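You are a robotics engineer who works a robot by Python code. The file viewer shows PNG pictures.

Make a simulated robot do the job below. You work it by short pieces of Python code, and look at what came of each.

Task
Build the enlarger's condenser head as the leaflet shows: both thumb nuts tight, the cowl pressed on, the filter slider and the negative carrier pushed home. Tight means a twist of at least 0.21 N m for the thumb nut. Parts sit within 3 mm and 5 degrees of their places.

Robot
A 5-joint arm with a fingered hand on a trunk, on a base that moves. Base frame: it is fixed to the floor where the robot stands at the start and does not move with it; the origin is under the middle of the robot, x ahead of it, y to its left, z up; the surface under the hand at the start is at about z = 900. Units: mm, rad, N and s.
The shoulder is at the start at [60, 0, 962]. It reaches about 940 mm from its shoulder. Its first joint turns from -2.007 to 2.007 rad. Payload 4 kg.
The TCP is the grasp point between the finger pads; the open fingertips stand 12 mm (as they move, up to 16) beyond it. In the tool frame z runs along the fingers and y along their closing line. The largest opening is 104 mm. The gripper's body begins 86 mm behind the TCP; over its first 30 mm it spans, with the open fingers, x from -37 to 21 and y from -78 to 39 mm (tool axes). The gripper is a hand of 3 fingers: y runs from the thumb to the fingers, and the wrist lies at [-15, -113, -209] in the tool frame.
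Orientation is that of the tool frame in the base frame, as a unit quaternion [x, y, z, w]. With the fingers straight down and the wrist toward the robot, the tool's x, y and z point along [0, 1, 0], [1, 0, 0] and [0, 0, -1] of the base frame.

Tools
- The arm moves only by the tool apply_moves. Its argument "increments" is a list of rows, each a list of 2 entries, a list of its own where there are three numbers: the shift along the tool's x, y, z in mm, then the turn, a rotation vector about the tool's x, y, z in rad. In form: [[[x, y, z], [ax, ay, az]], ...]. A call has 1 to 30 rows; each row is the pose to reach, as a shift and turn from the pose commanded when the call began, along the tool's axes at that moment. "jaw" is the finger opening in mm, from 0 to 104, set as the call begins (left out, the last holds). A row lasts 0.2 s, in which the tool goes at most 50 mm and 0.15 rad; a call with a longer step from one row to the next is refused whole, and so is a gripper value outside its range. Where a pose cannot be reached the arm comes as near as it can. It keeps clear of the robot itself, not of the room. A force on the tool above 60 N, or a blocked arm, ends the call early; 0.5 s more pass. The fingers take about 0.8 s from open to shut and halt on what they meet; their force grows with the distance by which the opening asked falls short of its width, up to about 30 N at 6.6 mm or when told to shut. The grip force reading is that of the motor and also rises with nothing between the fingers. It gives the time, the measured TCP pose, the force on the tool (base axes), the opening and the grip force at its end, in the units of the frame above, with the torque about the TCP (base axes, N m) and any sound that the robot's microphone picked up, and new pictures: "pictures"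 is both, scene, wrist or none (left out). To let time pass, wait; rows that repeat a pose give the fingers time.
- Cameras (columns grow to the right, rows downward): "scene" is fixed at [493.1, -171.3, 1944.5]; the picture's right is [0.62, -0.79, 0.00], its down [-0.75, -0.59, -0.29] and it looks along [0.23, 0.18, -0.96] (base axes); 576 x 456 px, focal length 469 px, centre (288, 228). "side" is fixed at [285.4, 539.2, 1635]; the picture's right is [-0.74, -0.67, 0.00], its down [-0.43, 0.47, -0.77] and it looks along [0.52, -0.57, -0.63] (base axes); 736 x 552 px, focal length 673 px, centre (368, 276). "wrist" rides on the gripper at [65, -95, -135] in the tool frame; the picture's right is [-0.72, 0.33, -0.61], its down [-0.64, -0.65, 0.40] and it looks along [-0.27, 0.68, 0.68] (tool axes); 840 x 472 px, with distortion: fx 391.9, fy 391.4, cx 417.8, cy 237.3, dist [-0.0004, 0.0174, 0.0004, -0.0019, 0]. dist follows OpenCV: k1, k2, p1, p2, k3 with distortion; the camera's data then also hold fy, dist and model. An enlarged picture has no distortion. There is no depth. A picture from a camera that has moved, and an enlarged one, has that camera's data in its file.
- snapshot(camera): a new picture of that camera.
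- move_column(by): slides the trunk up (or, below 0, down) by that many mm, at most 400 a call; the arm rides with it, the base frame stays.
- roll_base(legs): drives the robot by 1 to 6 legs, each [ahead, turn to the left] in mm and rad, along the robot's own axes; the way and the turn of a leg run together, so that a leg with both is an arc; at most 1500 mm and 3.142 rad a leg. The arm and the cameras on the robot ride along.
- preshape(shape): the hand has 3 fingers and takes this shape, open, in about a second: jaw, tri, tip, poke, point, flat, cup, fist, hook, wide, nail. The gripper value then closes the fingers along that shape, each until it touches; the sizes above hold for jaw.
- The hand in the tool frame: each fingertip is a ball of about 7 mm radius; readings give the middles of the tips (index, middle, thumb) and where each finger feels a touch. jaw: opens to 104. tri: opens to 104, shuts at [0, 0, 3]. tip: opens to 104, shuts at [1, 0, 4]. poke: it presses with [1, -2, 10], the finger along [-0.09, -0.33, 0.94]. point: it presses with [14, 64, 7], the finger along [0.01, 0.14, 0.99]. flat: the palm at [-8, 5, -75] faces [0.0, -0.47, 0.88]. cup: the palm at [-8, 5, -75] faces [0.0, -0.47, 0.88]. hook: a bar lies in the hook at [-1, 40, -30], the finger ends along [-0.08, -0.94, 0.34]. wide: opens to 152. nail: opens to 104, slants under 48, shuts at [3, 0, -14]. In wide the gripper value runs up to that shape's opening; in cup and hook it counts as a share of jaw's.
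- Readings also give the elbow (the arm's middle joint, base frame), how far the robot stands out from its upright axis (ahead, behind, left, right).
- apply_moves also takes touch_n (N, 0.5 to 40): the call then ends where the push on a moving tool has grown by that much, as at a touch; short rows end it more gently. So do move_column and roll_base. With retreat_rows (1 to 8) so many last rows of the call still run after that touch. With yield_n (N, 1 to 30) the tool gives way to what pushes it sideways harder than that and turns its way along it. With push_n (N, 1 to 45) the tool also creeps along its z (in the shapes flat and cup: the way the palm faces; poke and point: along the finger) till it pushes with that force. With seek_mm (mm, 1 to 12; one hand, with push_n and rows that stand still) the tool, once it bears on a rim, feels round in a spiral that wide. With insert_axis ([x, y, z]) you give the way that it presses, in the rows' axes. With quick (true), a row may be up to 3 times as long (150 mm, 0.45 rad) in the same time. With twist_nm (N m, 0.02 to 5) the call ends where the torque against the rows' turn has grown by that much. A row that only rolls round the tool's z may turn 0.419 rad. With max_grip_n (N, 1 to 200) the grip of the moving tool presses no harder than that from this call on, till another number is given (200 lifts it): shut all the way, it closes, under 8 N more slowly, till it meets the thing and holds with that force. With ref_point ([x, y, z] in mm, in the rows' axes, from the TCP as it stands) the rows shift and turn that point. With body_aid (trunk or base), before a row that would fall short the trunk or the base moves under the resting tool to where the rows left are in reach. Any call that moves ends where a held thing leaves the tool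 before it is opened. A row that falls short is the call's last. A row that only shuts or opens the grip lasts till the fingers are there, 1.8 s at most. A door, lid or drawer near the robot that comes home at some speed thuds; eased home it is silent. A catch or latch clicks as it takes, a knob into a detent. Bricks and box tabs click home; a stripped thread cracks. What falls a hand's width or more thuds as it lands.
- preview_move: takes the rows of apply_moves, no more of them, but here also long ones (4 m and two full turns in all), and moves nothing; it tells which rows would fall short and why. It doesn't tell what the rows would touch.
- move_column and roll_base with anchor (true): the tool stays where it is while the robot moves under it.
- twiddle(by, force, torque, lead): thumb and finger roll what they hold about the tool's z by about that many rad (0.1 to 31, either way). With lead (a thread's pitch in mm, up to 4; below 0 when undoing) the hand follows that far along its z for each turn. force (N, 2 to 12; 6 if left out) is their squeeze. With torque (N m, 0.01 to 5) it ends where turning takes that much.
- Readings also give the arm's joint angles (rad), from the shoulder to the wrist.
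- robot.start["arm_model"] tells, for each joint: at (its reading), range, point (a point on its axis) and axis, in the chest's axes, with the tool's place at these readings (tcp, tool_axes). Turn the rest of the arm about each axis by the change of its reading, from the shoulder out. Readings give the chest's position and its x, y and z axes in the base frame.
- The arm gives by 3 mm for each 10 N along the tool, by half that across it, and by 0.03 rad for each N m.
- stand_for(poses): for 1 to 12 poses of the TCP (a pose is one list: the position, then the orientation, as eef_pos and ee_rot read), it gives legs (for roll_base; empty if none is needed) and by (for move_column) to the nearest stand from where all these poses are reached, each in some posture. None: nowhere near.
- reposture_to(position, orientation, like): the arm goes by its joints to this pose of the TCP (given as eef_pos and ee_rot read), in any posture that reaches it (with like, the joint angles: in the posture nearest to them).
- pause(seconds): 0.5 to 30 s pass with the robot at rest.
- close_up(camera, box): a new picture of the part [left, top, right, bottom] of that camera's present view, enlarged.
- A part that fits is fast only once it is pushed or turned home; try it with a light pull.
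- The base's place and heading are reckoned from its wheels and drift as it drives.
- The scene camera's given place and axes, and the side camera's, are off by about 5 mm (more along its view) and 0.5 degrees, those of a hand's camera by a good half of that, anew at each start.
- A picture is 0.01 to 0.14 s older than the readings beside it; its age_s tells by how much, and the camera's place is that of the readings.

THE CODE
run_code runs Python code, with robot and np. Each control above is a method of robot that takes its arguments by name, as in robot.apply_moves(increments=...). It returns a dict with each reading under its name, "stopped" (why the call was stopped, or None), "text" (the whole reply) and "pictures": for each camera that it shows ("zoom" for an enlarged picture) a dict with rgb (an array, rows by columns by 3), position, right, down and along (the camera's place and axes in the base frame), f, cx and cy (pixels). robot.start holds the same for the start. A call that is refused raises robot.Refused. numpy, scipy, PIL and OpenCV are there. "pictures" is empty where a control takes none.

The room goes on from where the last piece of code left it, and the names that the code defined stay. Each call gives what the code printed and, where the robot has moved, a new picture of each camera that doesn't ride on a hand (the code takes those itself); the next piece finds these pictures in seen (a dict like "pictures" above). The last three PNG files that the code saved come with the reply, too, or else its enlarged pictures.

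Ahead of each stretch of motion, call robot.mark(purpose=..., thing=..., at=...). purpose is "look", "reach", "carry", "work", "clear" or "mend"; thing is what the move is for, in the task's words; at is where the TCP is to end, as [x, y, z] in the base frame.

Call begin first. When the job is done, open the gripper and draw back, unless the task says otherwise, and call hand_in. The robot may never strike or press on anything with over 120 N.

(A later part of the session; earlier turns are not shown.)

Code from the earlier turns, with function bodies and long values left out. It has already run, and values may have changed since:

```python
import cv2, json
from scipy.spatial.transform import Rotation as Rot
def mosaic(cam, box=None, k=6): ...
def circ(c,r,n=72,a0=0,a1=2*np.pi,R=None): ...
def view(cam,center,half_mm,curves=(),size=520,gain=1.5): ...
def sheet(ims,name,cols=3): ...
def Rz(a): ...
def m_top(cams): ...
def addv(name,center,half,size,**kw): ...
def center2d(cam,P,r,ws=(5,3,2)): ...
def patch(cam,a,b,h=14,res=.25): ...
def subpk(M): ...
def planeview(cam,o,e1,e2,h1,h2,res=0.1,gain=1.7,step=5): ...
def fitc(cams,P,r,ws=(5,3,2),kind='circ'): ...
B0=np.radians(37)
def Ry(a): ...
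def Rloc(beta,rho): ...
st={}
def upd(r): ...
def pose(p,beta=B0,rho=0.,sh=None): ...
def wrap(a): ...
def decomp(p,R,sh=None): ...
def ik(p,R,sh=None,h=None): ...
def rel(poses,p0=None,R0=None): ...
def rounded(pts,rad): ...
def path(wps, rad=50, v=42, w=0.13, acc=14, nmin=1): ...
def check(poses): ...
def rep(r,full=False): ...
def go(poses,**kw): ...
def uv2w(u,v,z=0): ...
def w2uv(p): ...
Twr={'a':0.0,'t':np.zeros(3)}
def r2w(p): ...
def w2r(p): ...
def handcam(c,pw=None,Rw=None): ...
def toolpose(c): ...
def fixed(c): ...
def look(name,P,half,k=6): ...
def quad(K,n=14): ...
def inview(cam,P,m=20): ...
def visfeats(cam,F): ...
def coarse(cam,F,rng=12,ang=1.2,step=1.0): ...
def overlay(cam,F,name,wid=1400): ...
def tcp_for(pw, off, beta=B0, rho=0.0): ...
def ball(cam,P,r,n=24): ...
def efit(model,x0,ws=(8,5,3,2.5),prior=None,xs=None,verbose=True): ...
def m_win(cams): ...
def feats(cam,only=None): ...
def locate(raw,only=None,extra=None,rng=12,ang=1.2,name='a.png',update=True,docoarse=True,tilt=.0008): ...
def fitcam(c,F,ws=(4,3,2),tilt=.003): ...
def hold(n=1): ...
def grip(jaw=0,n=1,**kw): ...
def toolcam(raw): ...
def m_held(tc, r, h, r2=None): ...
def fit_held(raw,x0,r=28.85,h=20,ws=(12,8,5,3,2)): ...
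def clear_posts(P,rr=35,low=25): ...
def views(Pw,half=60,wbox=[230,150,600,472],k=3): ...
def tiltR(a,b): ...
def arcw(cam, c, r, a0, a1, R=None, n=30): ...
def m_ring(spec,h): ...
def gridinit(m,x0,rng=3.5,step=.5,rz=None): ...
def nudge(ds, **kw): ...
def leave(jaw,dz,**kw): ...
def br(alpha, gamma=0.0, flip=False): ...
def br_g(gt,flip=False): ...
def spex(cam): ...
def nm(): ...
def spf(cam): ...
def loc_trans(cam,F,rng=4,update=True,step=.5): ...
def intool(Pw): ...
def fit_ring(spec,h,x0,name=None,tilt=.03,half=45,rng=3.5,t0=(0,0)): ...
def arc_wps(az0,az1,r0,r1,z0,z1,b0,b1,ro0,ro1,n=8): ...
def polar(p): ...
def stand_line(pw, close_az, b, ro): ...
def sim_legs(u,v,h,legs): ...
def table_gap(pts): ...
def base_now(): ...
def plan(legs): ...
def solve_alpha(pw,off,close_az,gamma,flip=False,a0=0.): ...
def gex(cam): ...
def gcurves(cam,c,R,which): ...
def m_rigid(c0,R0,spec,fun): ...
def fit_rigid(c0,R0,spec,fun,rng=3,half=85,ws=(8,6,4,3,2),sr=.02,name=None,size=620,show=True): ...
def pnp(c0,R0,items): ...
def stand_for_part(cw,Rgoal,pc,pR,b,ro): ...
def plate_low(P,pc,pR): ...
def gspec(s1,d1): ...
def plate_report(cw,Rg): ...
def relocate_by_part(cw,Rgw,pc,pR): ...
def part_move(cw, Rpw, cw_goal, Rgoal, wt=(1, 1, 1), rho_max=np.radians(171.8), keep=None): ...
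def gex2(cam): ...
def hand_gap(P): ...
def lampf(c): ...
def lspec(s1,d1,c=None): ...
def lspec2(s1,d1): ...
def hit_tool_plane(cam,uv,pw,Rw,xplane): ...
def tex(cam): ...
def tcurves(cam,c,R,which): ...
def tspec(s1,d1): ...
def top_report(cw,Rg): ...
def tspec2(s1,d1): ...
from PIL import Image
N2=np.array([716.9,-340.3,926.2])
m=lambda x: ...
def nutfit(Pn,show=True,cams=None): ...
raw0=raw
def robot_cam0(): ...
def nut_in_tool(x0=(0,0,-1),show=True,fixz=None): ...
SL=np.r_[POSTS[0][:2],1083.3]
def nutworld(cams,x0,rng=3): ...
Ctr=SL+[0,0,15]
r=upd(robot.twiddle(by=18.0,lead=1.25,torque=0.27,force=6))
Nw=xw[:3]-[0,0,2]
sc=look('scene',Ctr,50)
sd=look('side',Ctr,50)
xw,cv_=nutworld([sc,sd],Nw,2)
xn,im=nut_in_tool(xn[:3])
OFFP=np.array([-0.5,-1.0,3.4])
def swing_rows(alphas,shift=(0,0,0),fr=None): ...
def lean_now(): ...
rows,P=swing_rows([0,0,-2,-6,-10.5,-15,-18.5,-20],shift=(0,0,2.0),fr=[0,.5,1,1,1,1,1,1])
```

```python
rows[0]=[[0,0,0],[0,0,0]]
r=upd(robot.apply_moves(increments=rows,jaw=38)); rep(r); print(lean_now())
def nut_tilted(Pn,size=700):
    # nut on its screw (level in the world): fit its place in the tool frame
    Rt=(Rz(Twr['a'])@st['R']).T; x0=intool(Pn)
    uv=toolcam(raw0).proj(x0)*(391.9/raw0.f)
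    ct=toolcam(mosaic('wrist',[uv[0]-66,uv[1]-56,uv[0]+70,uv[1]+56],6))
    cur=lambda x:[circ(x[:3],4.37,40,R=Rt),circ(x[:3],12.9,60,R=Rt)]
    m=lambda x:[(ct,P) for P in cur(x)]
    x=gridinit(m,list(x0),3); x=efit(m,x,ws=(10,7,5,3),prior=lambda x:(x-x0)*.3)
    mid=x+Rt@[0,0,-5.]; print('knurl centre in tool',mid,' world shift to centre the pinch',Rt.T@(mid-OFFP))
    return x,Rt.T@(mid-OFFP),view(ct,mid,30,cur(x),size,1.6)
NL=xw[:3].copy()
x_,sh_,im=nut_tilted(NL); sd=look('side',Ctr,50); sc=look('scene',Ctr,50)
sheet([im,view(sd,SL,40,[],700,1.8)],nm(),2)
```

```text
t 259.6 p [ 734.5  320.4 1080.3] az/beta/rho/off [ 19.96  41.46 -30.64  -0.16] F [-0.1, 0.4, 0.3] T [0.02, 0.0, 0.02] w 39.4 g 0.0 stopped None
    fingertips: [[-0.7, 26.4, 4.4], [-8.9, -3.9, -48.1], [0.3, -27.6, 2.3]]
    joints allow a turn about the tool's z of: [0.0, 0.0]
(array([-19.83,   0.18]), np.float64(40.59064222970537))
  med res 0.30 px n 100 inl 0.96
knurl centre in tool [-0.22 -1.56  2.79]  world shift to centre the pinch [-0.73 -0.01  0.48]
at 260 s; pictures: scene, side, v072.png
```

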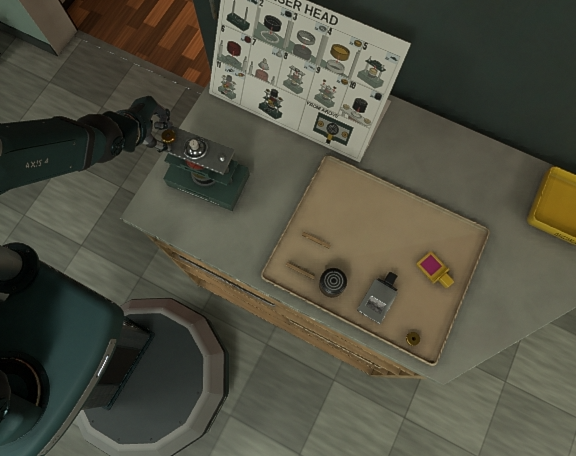

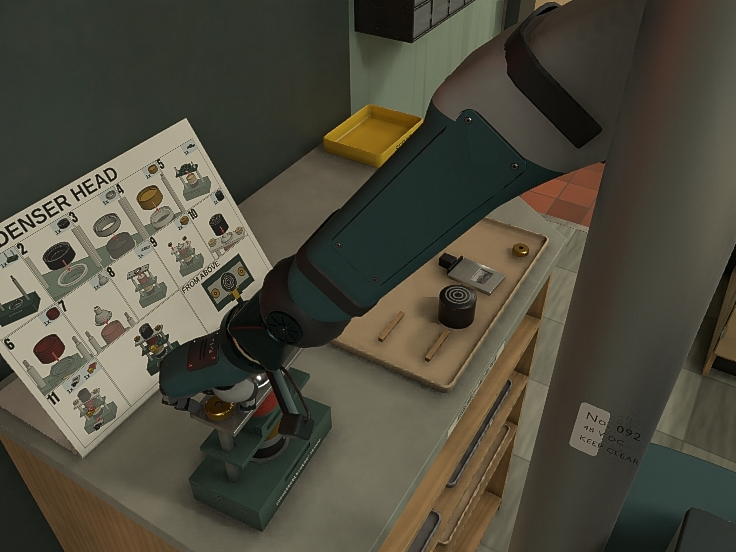

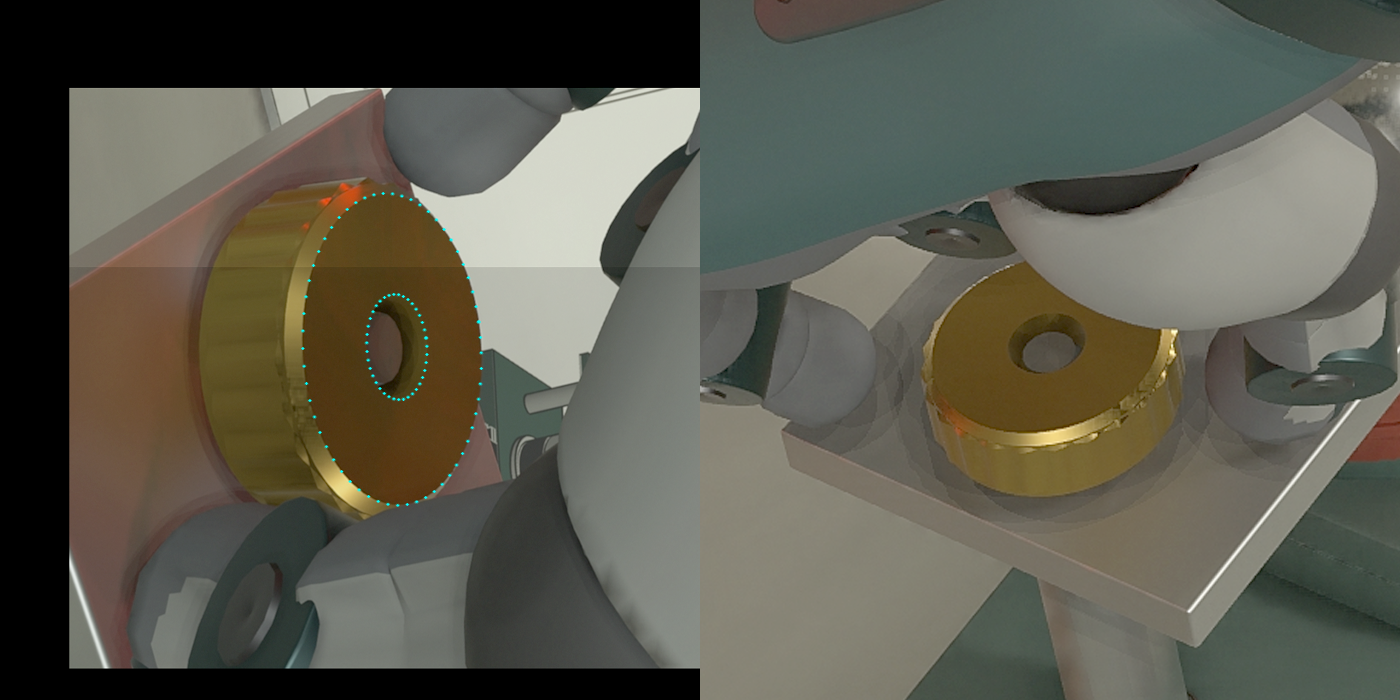

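```python
grip(0,3,max_grip_n=30)
T0=np.array(st['torque']); F0=np.array(st['ft_force'])
def tz():
    tips=np.array(st['fingertips']); return st['torque'][2],lean_now()
a=-20
for i in range(2):
    rows,P=swing_rows([a+1.5,a+3,a+4.5,a+6]); a+=6
    r=upd(robot.apply_moves(increments=rows,twist_nm=0.26)); rep(r); print(tz())
    if r['stopped'] or st['torque'][2]>0.2 or np.linalg.norm(st['ft_force'])>10: break
x_,sh_,im=nut_tilted(NL); sd=look('side',Ctr,50)
sheet([im,view(sd,SL,40,[circ(NL,12.9,40)],700,1.8)],nm(),2)
```

```text
t 261.5 p [ 734.   320.4 1079.3] az/beta/rho/off [ 19.96  41.36 -30.8   -0.13] F [-1.6, 1.4, -0.3] T [0.0, 0.01, 0.03] w 21.3 g 20.8 stopped None
    mean force: [-0.57, 0.53, 0.16]
    fingertips: [[0.3, 16.4, 4.4], [-8.4, -4.1, -56.7], [0.4, -20.5, 3.8]]
    touch: [[-1.0, 12.3, 4.0], -, [-1.1, -16.4, 3.4]]
    joints allow a turn about the tool's z of: [0.0, 0.0]
t 262.8 p [ 733.9  320.9 1080.5] az/beta/rho/off [ 19.35  39.41 -22.92   0.05] F [-4.7, 3.2, 0.6] T [0.0, -0.01, 0.1] w 21.0 g 30.2 stopped None
    fingertips: [[1.5, 15.4, 3.0], [-9.1, -1.4, -59.5], [-0.5, -18.9, 3.2]]
    touch: [[0.8, 12.4, 4.4], -, [-1.1, -14.8, 3.4]]
    joints allow a turn about the tool's z of: [0.0, 0.0]
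(0.1, (array([-14.28,   0.13]), np.float64(34.217223375086796)))
t 264.0 p [ 733.7  321.4 1081.1] az/beta/rho/off [ 18.61  37.59 -13.18   0.08] F [-3.1, 5.4, -0.9] T [0.04, 0.0, 0.2] w 19.8 g 29.5 stopped None
    fingertips: [[1.5, 15.5, 3.2], [-9.1, -1.4, -59.5], [-2.6, -18.8, 2.2]]
    touch: [[0.5, 11.9, 3.2], -, [-2.1, -15.4, 2.8]]
    joints allow a turn about the tool's z of: [0.0, 0.0]
(0.2, (array([-7.93, -0.13]), np.float64(25.858775391623226)))
  med res 0.12 px n 86 inl 0.97
knurl centre in tool [-4.18 -1.59  2.91]  world shift to centre the pinch [ 1.03 -3.47  0.99]
at 264 s; pictures: scene, side, v073.png
```

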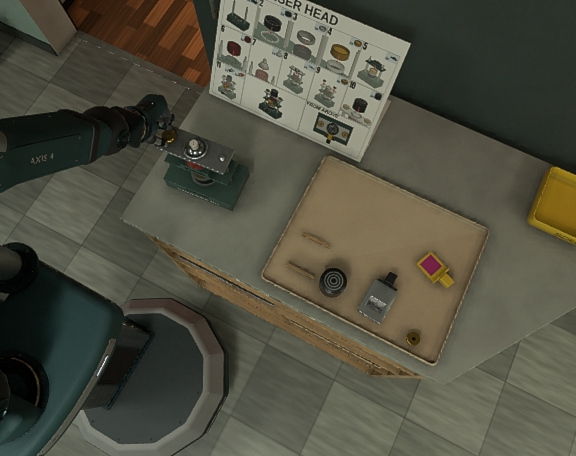

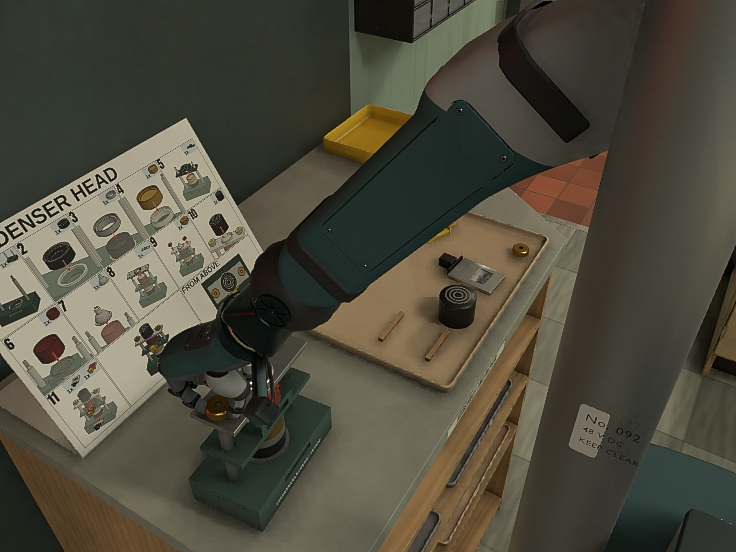

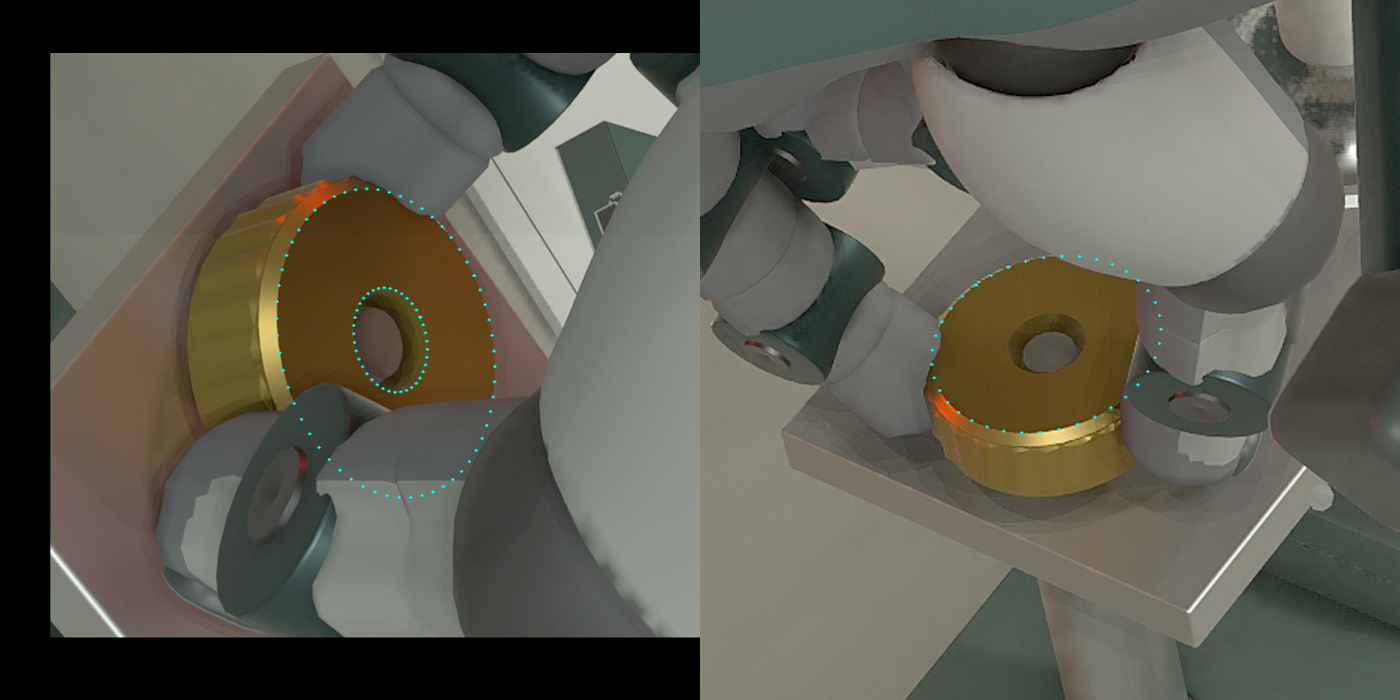

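```python
rows,P=swing_rows([a+1,a+2,a+3,a+4,a+5,a+5,a+5],shift=sh_*[.8,.8,.3],fr=[.3,.6,.9,1,1,1,1]); a+=5
r=upd(robot.apply_moves(increments=rows)); rep(r); print(tz())
x_,sh_,im=nut_tilted(NL); sd=look('side',Ctr,50)
sheet([im,view(sd,SL,40,[circ(NL,12.9,40)],700,1.8)],nm(),2)
```

```text
t 265.5 p [ 736.1  320.3 1081.4] az/beta/rho/off [17.87 37.   -5.18  0.  ] F [-3.2, 9.7, -0.2] T [-0.02, 0.01, 0.24] w 19.9 g 30.1 stopped None
    mean force: [-3.96, 9.22, -0.62]
    fingertips: [[1.5, 15.5, 3.2], [-9.1, -1.4, -59.5], [2.2, -19.3, 3.0]]
    touch: [[-0.8, 11.9, 2.4], -, [1.2, -15.3, 3.6]]
    joints allow a turn about the tool's z of: [0.0, 0.0]
(0.24, (array([-3.11, -0.11]), np.float64(18.724647960784424)))
  med res 0.16 px n 85 inl 0.93
knurl centre in tool [-3.03 -1.92  2.66]  world shift to centre the pinch [-0.08 -2.65  0.88]
at 266 s; pictures: scene, side, v074.png
```

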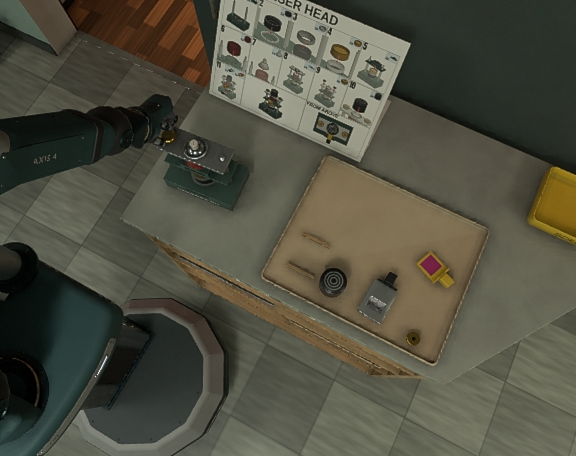

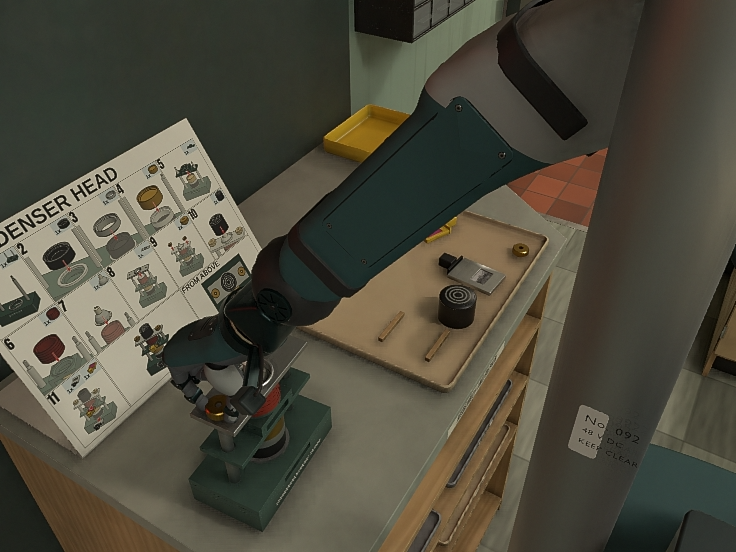

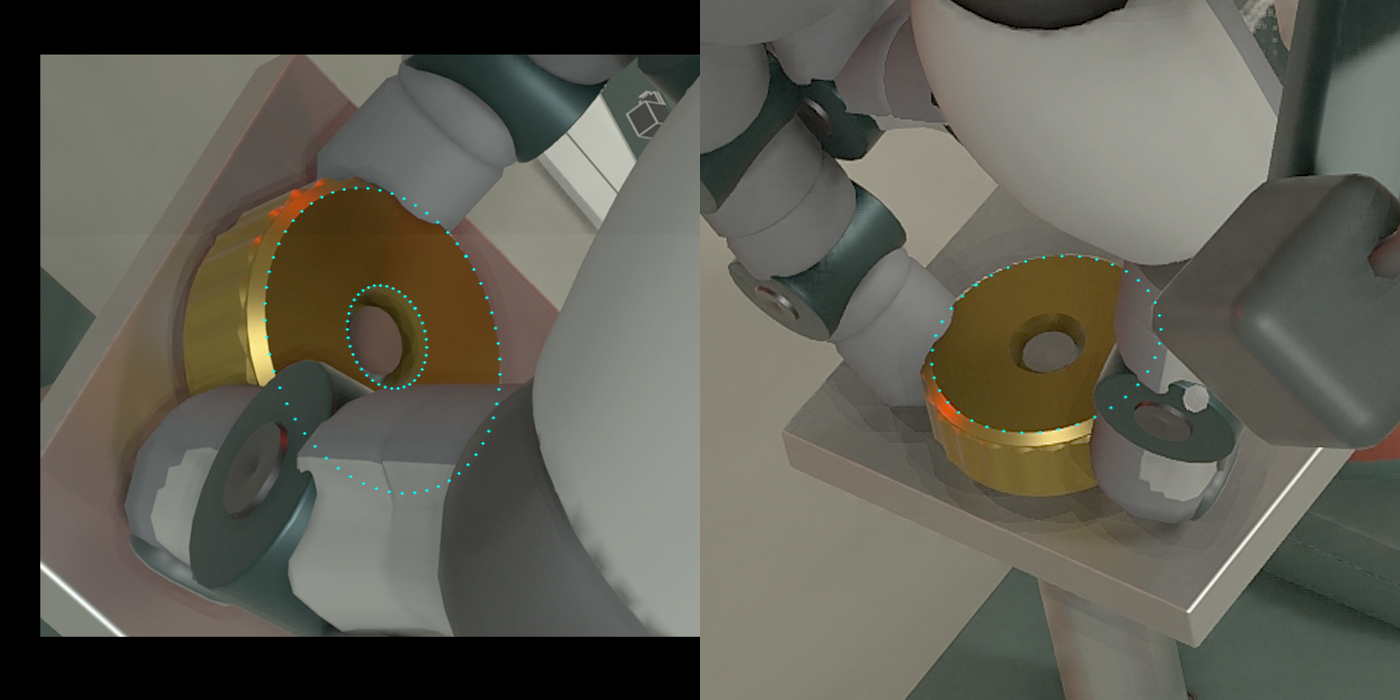

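```python
ims=[]
for f in ['v072.png','v073.png','v074.png']:
    I=np.array(Image.open(f))[:,700:,:3]
    # unroll the knurl: angle against height
    ang=np.radians(np.arange(-100,60,.125))+np.arctan2(sd.pos[1]-NL[1],sd.pos[0]-NL[0]); zz=np.arange(1,-11,-.05)
    A,Z=np.meshgrid(ang,zz); Pp=np.stack([NL[0]+13.9*np.cos(A),NL[1]+13.9*np.sin(A),NL[2]+Z],-1)
    uv0=sd.proj(SL); h=40*sd.f/np.dot(SL-sd.pos,sd.R[2]); q=(sd.proj(Pp)-(uv0-h))*700/(2*h)-.5
    U=cv2.remap(I,q[...,0].astype('f4'),q[...,1].astype('f4'),cv2.INTER_CUBIC).astype('f4')
    U=np.clip((U-cv2.GaussianBlur(U,(0,0),25))*3+128,0,255).astype(np.uint8)
    for k in range(0,U.shape[1],80): U[:8,k]=(255,0,0)
    ims.append(U)
Image.fromarray(np.vstack(ims)).save(nm())
```

```text
at 266 s; pictures: v075.png
```

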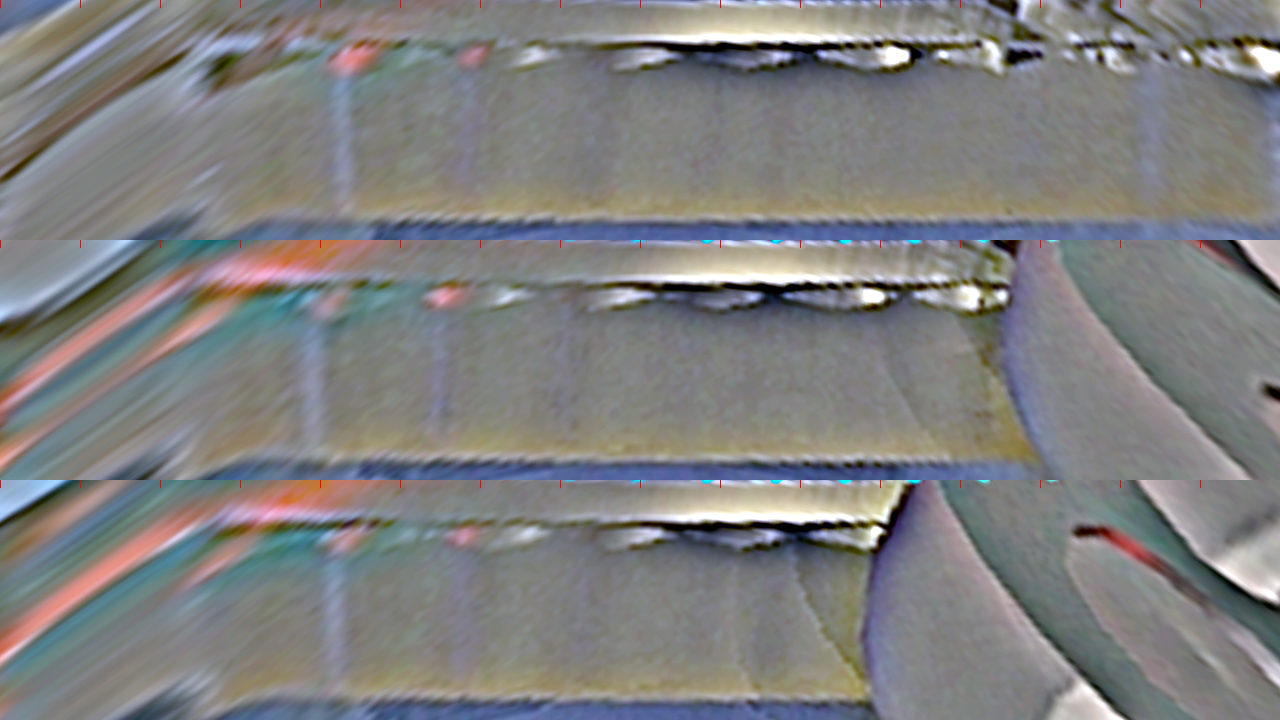

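```python
def knurl(sd,Nc):
    ang=np.radians(np.arange(-100,60,.125))+np.arctan2(sd.pos[1]-Nc[1],sd.pos[0]-Nc[0]); zz=np.arange(1,-11,-.06)
    A,Z=np.meshgrid(ang,zz); q=sd.proj(np.stack([Nc[0]+13.9*np.cos(A),Nc[1]+13.9*np.sin(A),Nc[2]+Z],-1))-.5
    U=cv2.remap(sd.img,q[...,0].astype('f4'),q[...,1].astype('f4'),cv2.INTER_CUBIC).astype('f4'); U=255*(U/255)**(1/1.8)
    U=np.clip((U-cv2.GaussianBlur(U,(0,0),25))*3+128,0,255).astype(np.uint8); U[:8,::80]=(255,0,0); return U
KN=[knurl(sd,NL)]
for i in range(2):
    rows,P=swing_rows([a+1,a+2,a+3,a+4]); a+=4
    r=upd(robot.apply_moves(increments=rows)); rep(r); print(tz())
    sd=look('side',Ctr,50); KN.append(knurl(sd,NL))
    if st['torque'][2]>0.30 or np.linalg.norm(st['ft_force'])>12.5 or st['gripper_width']<18.5: break
x_,sh_,im=nut_tilted(NL)
Image.fromarray(np.vstack(KN)).save(nm())
sheet([im,view(sd,SL,40,[circ(NL,12.9,40)],700,1.8)],nm(),2)
```

```text
t 266.6 p [ 736.2  320.3 1081.6] az/beta/rho/off [17.42 37.24  1.75 -0.03] F [-2.4, 10.4, 0.0] T [-0.01, 0.02, 0.25] w 19.8 g 29.6 stopped None
    fingertips: [[1.5, 15.5, 3.2], [-9.1, -1.4, -59.5], [0.7, -19.2, 1.9]]
    touch: [[-0.1, 12.0, 2.7], -, [0.6, -14.1, 2.3]]
    joints allow a turn about the tool's z of: [0.0, 0.0]
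(0.25, (array([1.03, 0.23]), np.float64(12.717898822785108)))
t 267.6 p [ 736.1  320.8 1081.5] az/beta/rho/off [17.06 37.42  8.41 -0.08] F [-1.8, 11.3, -0.1] T [0.05, -0.01, 0.27] w 19.6 g 30.1 stopped None
    fingertips: [[1.5, 15.5, 3.2], [-9.1, -1.4, -59.5], [0.3, -19.1, 1.5]]
    touch: [[-0.6, 11.6, 3.5], -, [-0.7, -15.3, 1.6]]
    joints allow a turn about the tool's z of: [0.0, 0.0]
(0.27, (array([5.03, 0.13]), np.float64(7.021497710027731)))
  med res 0.19 px n 86 inl 0.95
knurl centre in tool [-4.42 -1.32  2.29]  world shift to centre the pinch [ 0.17 -4.02  0.76]
at 268 s; pictures: scene, side, v076.png, v077.png
```

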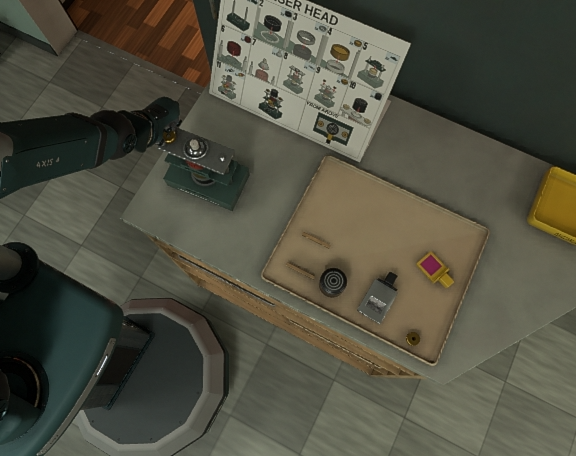

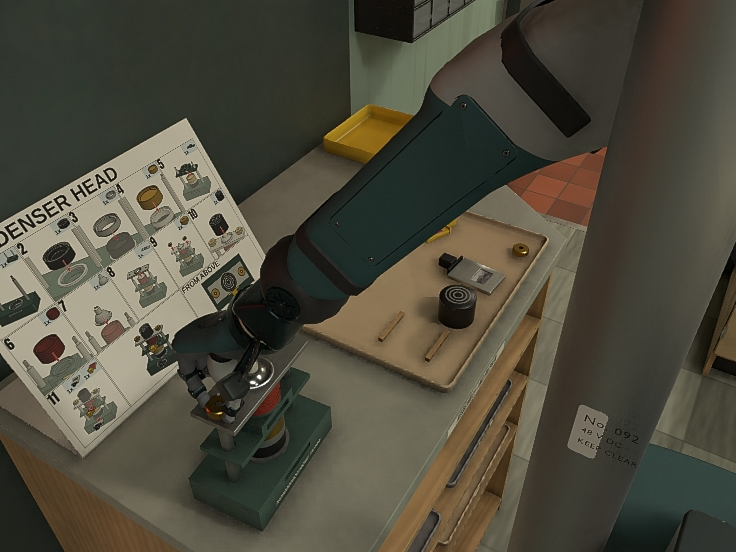

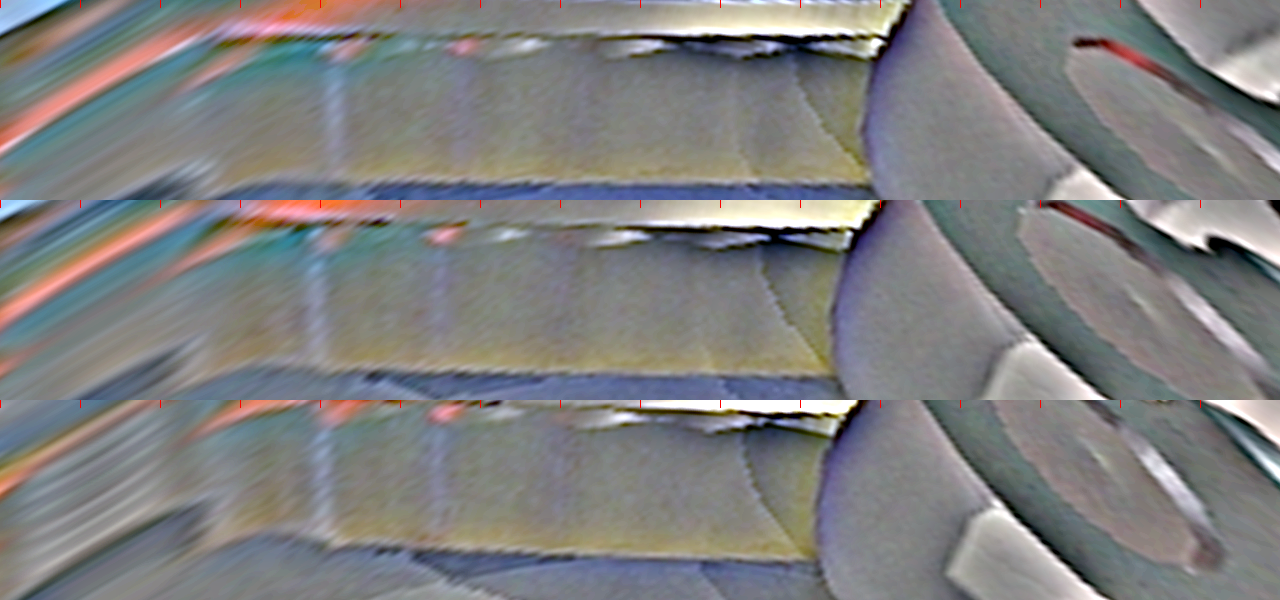

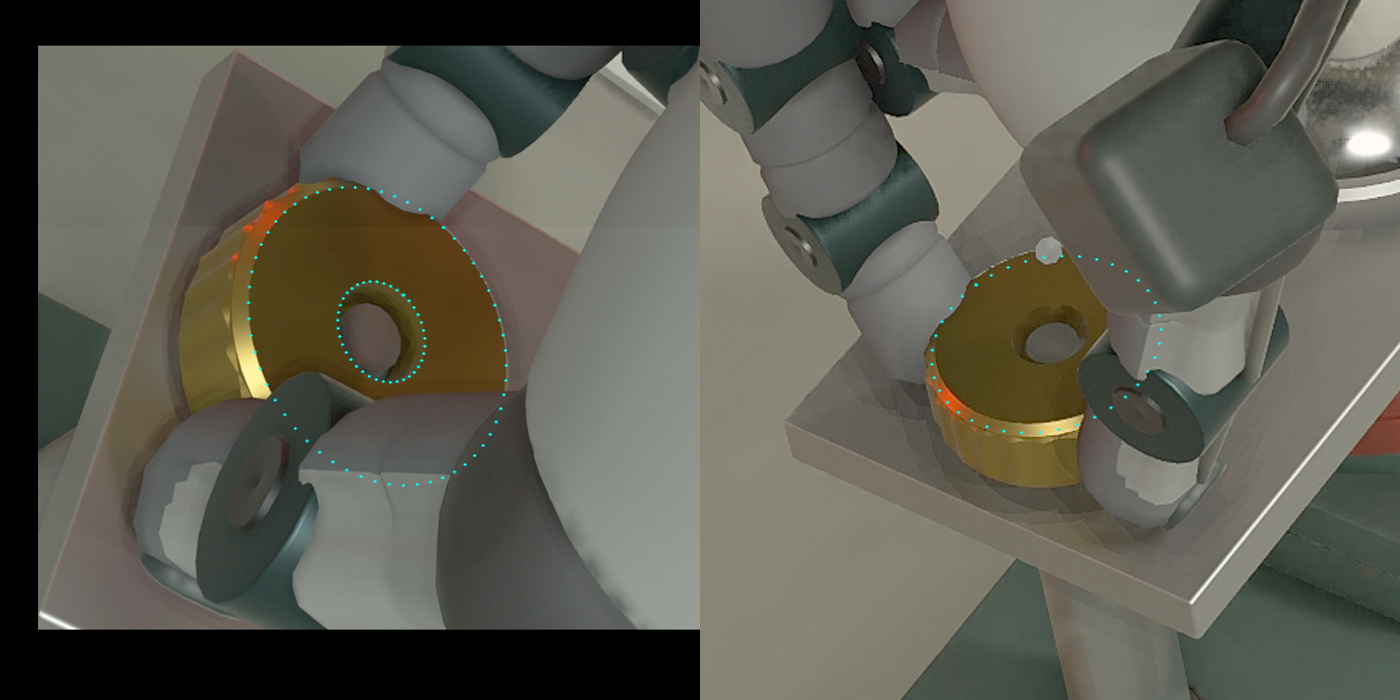

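```python
rows,P=swing_rows([a,a,a-3,a-7.5,a-12,a-15.5,a-17],shift=(0.2,-2.6,0.6),fr=[0,0,.5,1,1,1,1]); a-=17
rows[0]=rows[1]=[[0,0,0],[0,0,0]]
r=upd(robot.apply_moves(increments=rows,jaw=36)); rep(r); print(tz())
sc=look('scene',Ctr,50); sd=look('side',Ctr,50); xw,cv_=nutworld([sc,sd],NL,2); NL=xw[:3].copy()
x_,sh_,im=nut_tilted(NL); KN=[knurl(sd,NL)]
sheet([im,view(sd,SL,40,cv_,700,1.8)],nm(),2)
```

```text
t 270.8 p [ 737.2  314.6 1081.9] az/beta/rho/off [ 18.42  38.33 -19.13   0.02] F [-0.5, 0.6, 0.4] T [0.0, 0.04, 0.01] w 39.7 g 0.1 stopped None
    fingertips: [[0.2, 25.0, 4.0], [-9.2, -3.7, -46.7], [0.3, -26.4, 1.7]]
    joints allow a turn about the tool's z of: [0.0, 0.0]
(0.01, (array([-11.71,  -0.23]), np.float64(30.312694169120995)))
  med res 0.15 px n 212 inl 0.93
nut top world [ 712.4   302.74 1084.92] tilt [-0.19  0.1 ]
  med res 0.20 px n 100 inl 1.00
knurl centre in tool [4.54 0.56 2.78]  world shift to centre the pinch [-1.22  5.16 -0.42]
at 271 s; pictures: scene, side, v078.png
```

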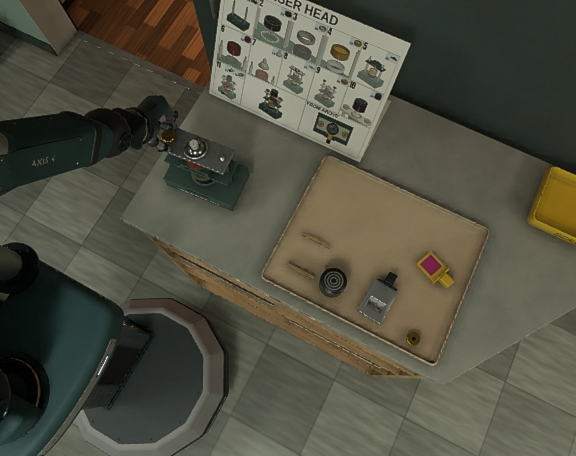

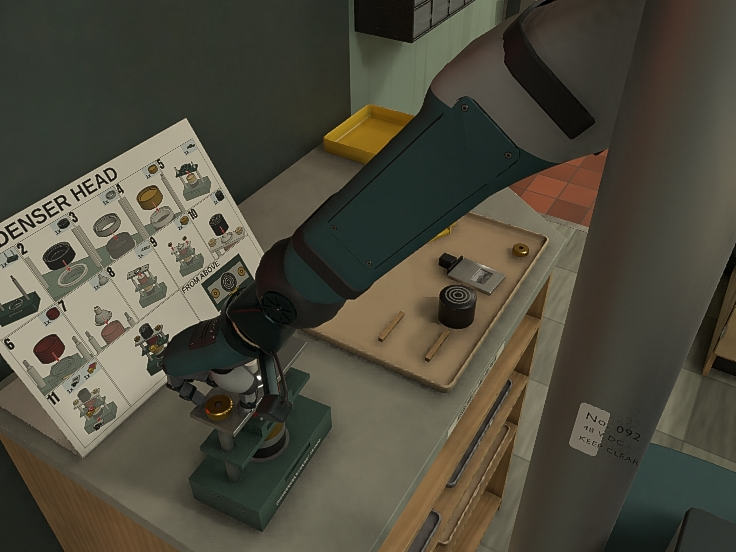

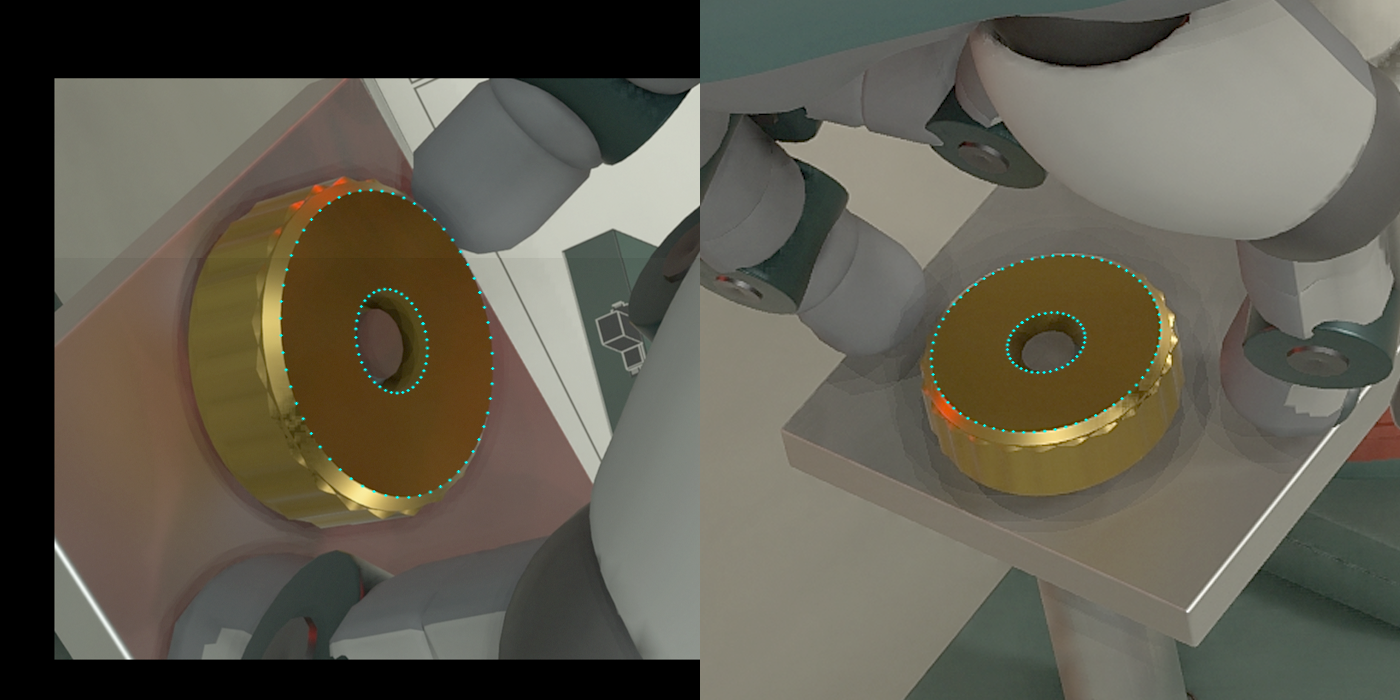

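```python
def tool_x_h():
    v=(Rz(Twr['a'])@st['R'])[:,0].copy(); v[2]=0; return v/np.linalg.norm(v)
s=sh_-1.3*tool_x_h(); s[2]=-0.2
rows,P=swing_rows([a,a],shift=s,fr=[.7,1])
r=upd(robot.apply_moves(increments=rows)); x_,sh_,im=nut_tilted(NL)
grip(0,3,max_grip_n=30)
def stroke(a,Nc,step=3.5,Tmax=0.305,Fmax=7.5,amax=24,ff=0.):
    log=[]
    while a<amax:
        Fw=Rz(Twr['a'])@np.array(st['ft_force']); Fw[2]=0; n=np.linalg.norm(Fw)
        s=Fw/n*min(1.2,max(0,n-3.5)*.3)-ff*tool_x_h()
        rows,P=swing_rows([a+step/3,a+step*2/3,a+step],shift=s,fr=[1/3,2/3,1]); a+=step
        r=upd(robot.apply_moves(increments=rows))
        x_,sh,im=nut_tilted(Nc); Fw=Rz(Twr['a'])@np.array(st['ft_force'])
        rr=-(Rz(Twr['a'])@st['R'])@x_; Tn=st['torque'][2]+(rr[0]*Fw[1]-rr[1]*Fw[0])/1000
        print('a %.1f Tz %.2f about nut %.3f F'%(a,st['torque'][2],Tn),Fw.round(1),'w',st['gripper_width'],'tips',st['fingertips'][0],st['fingertips'][2],r['stopped'])
        KN.append(knurl(look('side',Nc,25),Nc))
        if r['stopped'] or Tn>Tmax or np.linalg.norm(Fw[:2])>Fmax or st['gripper_width']<18: break
    return a,im
a,im=stroke(a,NL)
Image.fromarray(np.vstack(KN)).save(nm()); sd=look('side',Ctr,50)
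sheet([im,view(sd,SL,40,[circ(NL,12.9,40)],700,1.8)],nm(),2)
```

```text
med res 0.22 px n 100 inl 0.95
knurl centre in tool [ 0.95 -1.21  3.36]  world shift to centre the pinch [-0.91  1.12 -0.26]
t 273.3 p [ 736.1  318.5 1081.8] az/beta/rho/off [ 18.85  38.77 -19.21   0.03] F [-0.9, -0.9, -0.2] T [0.0, -0.01, 0.04] w 21.4 g 30.1 stopped None
    mean force: [-0.03, 0.02, 0.0]
    fingertips: [[-0.3, 16.1, 3.7], [-8.2, -3.9, -54.8], [0.3, -18.8, 1.9]]
    touch: [[-0.2, 12.8, 3.3], -, [-0.1, -14.3, 2.1]]
    joints allow a turn about the tool's z of: [0.0, 0.0]
  med res 0.19 px n 84 inl 0.98
knurl centre in tool [-0.18 -1.18  3.  ]  world shift to centre the pinch [-0.33  0.25  0.35]
a -8.5 Tz 0.07 about nut 0.071 F [-1.1 -0.7  0.7] w 21.1 tips [-0.3, 16.1, 3.7] [-2.3, -19.0, 1.4] None
  med res 0.18 px n 85 inl 0.94
knurl centre in tool [-0.69 -1.76  3.1 ]  world shift to centre the pinch [-0.65 -0.42  0.31]
a -5.0 Tz 0.12 about nut 0.123 F [-2.2 -0.1 -0.5] w 20.9 tips [1.7, 16.4, 3.3] [-2.8, -18.5, 1.4] None
  med res 0.17 px n 86 inl 0.97
knurl centre in tool [-1.1  -1.58  3.19]  world shift to centre the pinch [-0.39 -0.73  0.24]
a -1.5 Tz 0.18 about nut 0.180 F [-1.3 -1.6  0.7] w 20.9 tips [1.5, 15.4, 2.4] [-4.7, -18.9, 2.2] None
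  med res 0.16 px n 85 inl 0.99
knurl centre in tool [-1.97 -1.16  3.44]  world shift to centre the pinch [ 0.15 -1.47 -0.09]
a 2.0 Tz 0.31 about nut 0.305 F [ 0.6 -4.6  0. ] w 20.4 tips [1.5, 15.4, 2.4] [-5.3, -18.4, 2.0] None
at 277 s; pictures: scene, side, v079.png, v080.png
```

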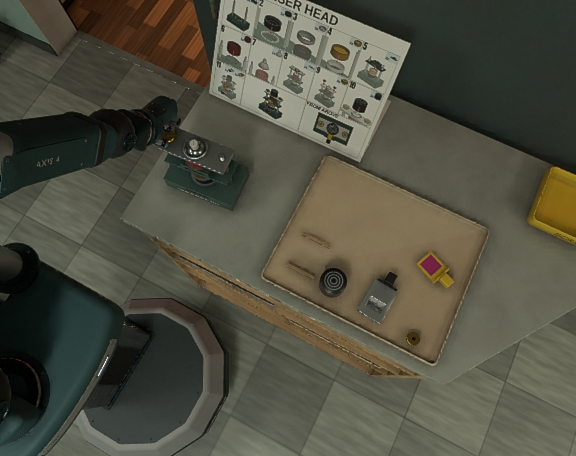

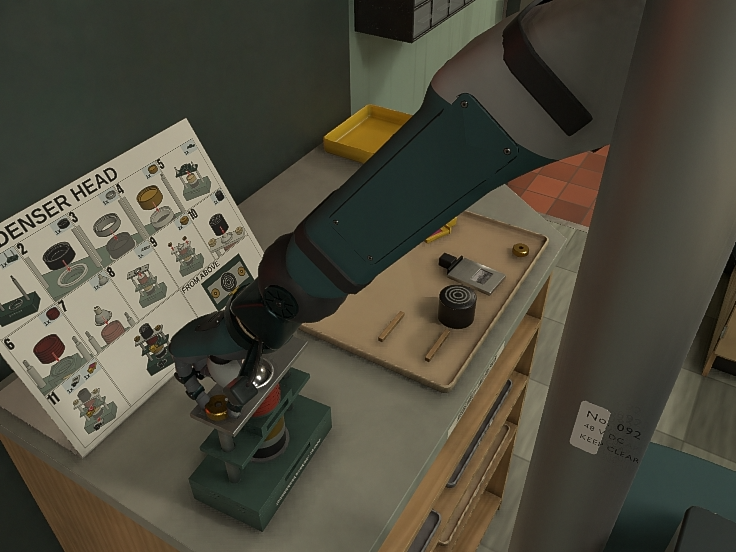

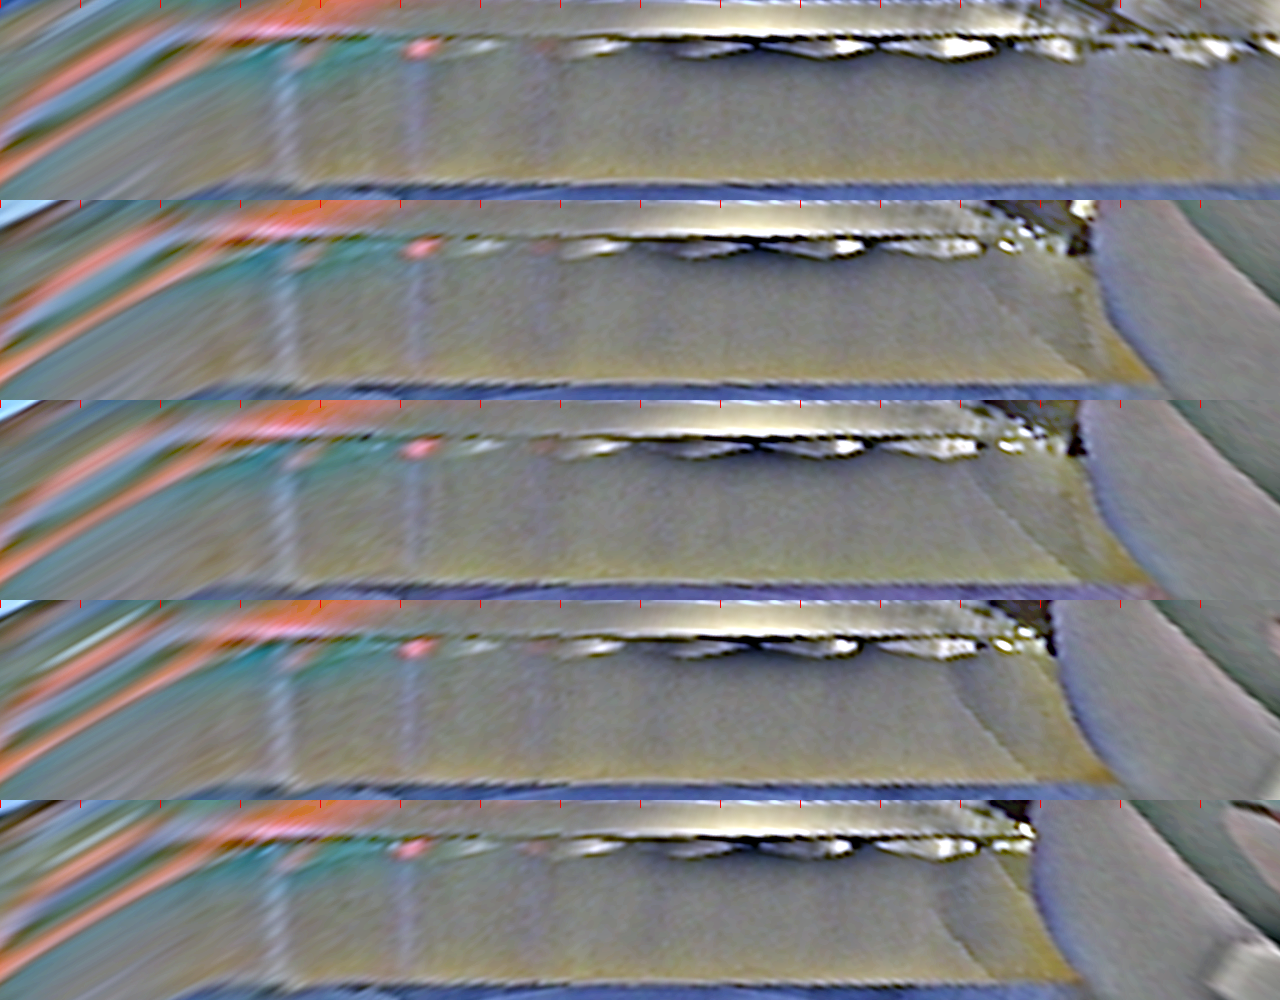

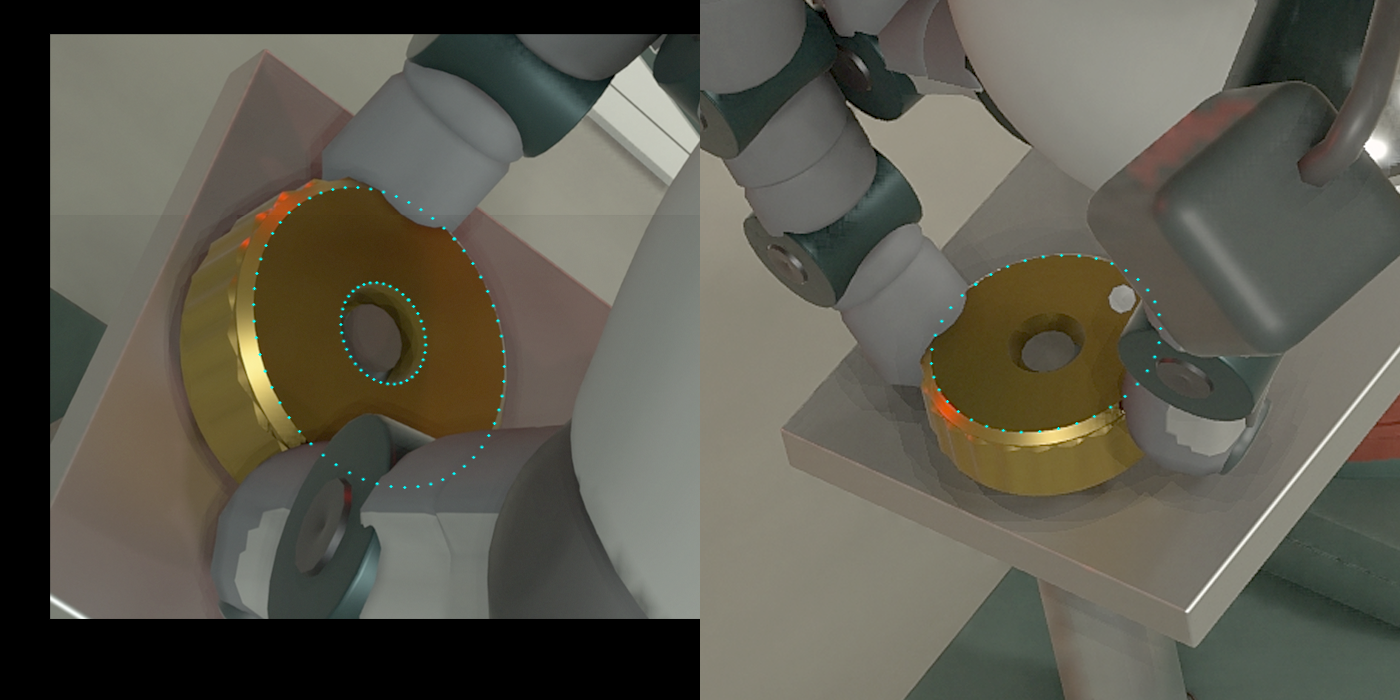

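```python
robot.mark(purpose='clear',thing='thumb nut',at=(st['p']+[0,0,50]).round(1).tolist())
tg=tcp_for(N2-[0,0,5],[0.5,0,4])
P=hold(1)+path([np.r_[st['p']+[0,0,62],B0,0],np.r_[w2r([735,100,1150]),B0,0],np.r_[tg+[0,0,125],B0,0],np.r_[tg+[0,0,55],B0,0]],rad=45,v=46,acc=13)
assert check(P); print(np.array([r2w(p) for p,_ in P]).round(0))
k=4
print(len(P))
```

```text
rows 21 ok jmin [-1.64  0.29  1.2   0.03 -0.  ] jmax [-0.62  1.06  2.03  0.31  0.05] dmax 615
[[ 712.  305. 1083.]
 [ 712.  305. 1095.]
 [ 712.  303. 1120.]
 [ 715.  277. 1144.]
 [ 720.  233. 1147.]
 [ 725.  190. 1148.]
 [ 730.  147. 1149.]
 [ 733.  103. 1148.]
 [ 733.   60. 1141.]
 [ 732.   17. 1131.]
 [ 730.  -26. 1122.]
 [ 728.  -68. 1112.]
 [ 726. -111. 1102.]
 [ 724. -153. 1093.]
 [ 723. -196. 1083.]
 [ 721. -239. 1073.]
 [ 719. -281. 1064.]
 [ 717. -322. 1049.]
 [ 717. -340. 1017.]
 [ 717. -341.  993.]
 [ 717. -341.  980.]]
21
at 277 s; pictures: none, as the robot has not moved
```

```python
P=hold(2)+path([np.r_[st['p']+[0,0,48],B0,0]],v=46,acc=16); assert check(P); go(P,jaw=44)
robot.mark(purpose='reach',thing='thumb nut',at=tg.round(1).tolist())
P=path([np.r_[w2r([730,220,1150]),B0,0],np.r_[w2r([735,100,1150]),B0,0],np.r_[tg+[0,0,125],B0,0],np.r_[tg+[0,0,55],B0,0]],rad=60,v=46,acc=14)
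assert check(P); go(P)
raw=mosaic('wrist',None,3)
c=locate(raw,only={'n2','cowl','slider','carrier'},name=nm())
print('nut in tool',intool(N2))
x_,sh_,im=nut_tilted(N2); sheet([im],nm(),1)
```

```text
rows 5 ok jmin [-1.65  0.34  2.    0.03  0.  ] jmax [-1.64  0.43  2.03  0.16  0.05] dmax 438
t 279.6 p [ 736.   314.8 1130.1] az/beta/rho/off [17.01 37.02  0.11  0.11] F [1.1, -0.2, 0.1] T [-0.01, 0.01, 0.0] w 44.7 g 0.0 stopped None
    fingertips: [[-0.4, 29.4, 3.9], [-9.8, -4.2, -47.3], [0.2, -30.1, 3.1]]
    joints allow a turn about the tool's z of: [0.0, 0.0]
rows 18 ok jmin [-1.61  0.3   1.2   0.17 -0.  ] jmax [-0.62  1.06  2.01  0.29  0.  ] dmax 614
t 283.7 p [ 775.7 -325.1  979.5] az/beta/rho/off [-41.52  36.94   0.14   0.08] F [-0.5, 0.4, -0.1] T [0.01, 0.01, -0.01] w 44.7 g 0.0 stopped None
    fingertips: [[-0.4, 29.4, 3.9], [-9.8, -4.2, -47.3], [0.2, -30.1, 3.1]]
    joints allow a turn about the tool's z of: [0.0, 0.0]
  coarse score 5.75 (median 2.04) a 0.60 d -1.0 0.0 -2.0
  med res 0.34 px n 132 inl 0.92
  tool in world [ 715.3  -338.81  984.66] minus predicted [0.38 0.38 3.3 ] rot world/robot deg [ 0.01 -0.06 -3.41]
nut in tool [-0.08  2.25 58.46]
  med res 0.17 px n 98 inl 0.91
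knurl centre in tool [ 0.06  1.93 62.76]  world shift to centre the pinch [  2.54  -1.53 -59.36]
at 284 s; pictures: scene, side, v081.png, v082.png
```

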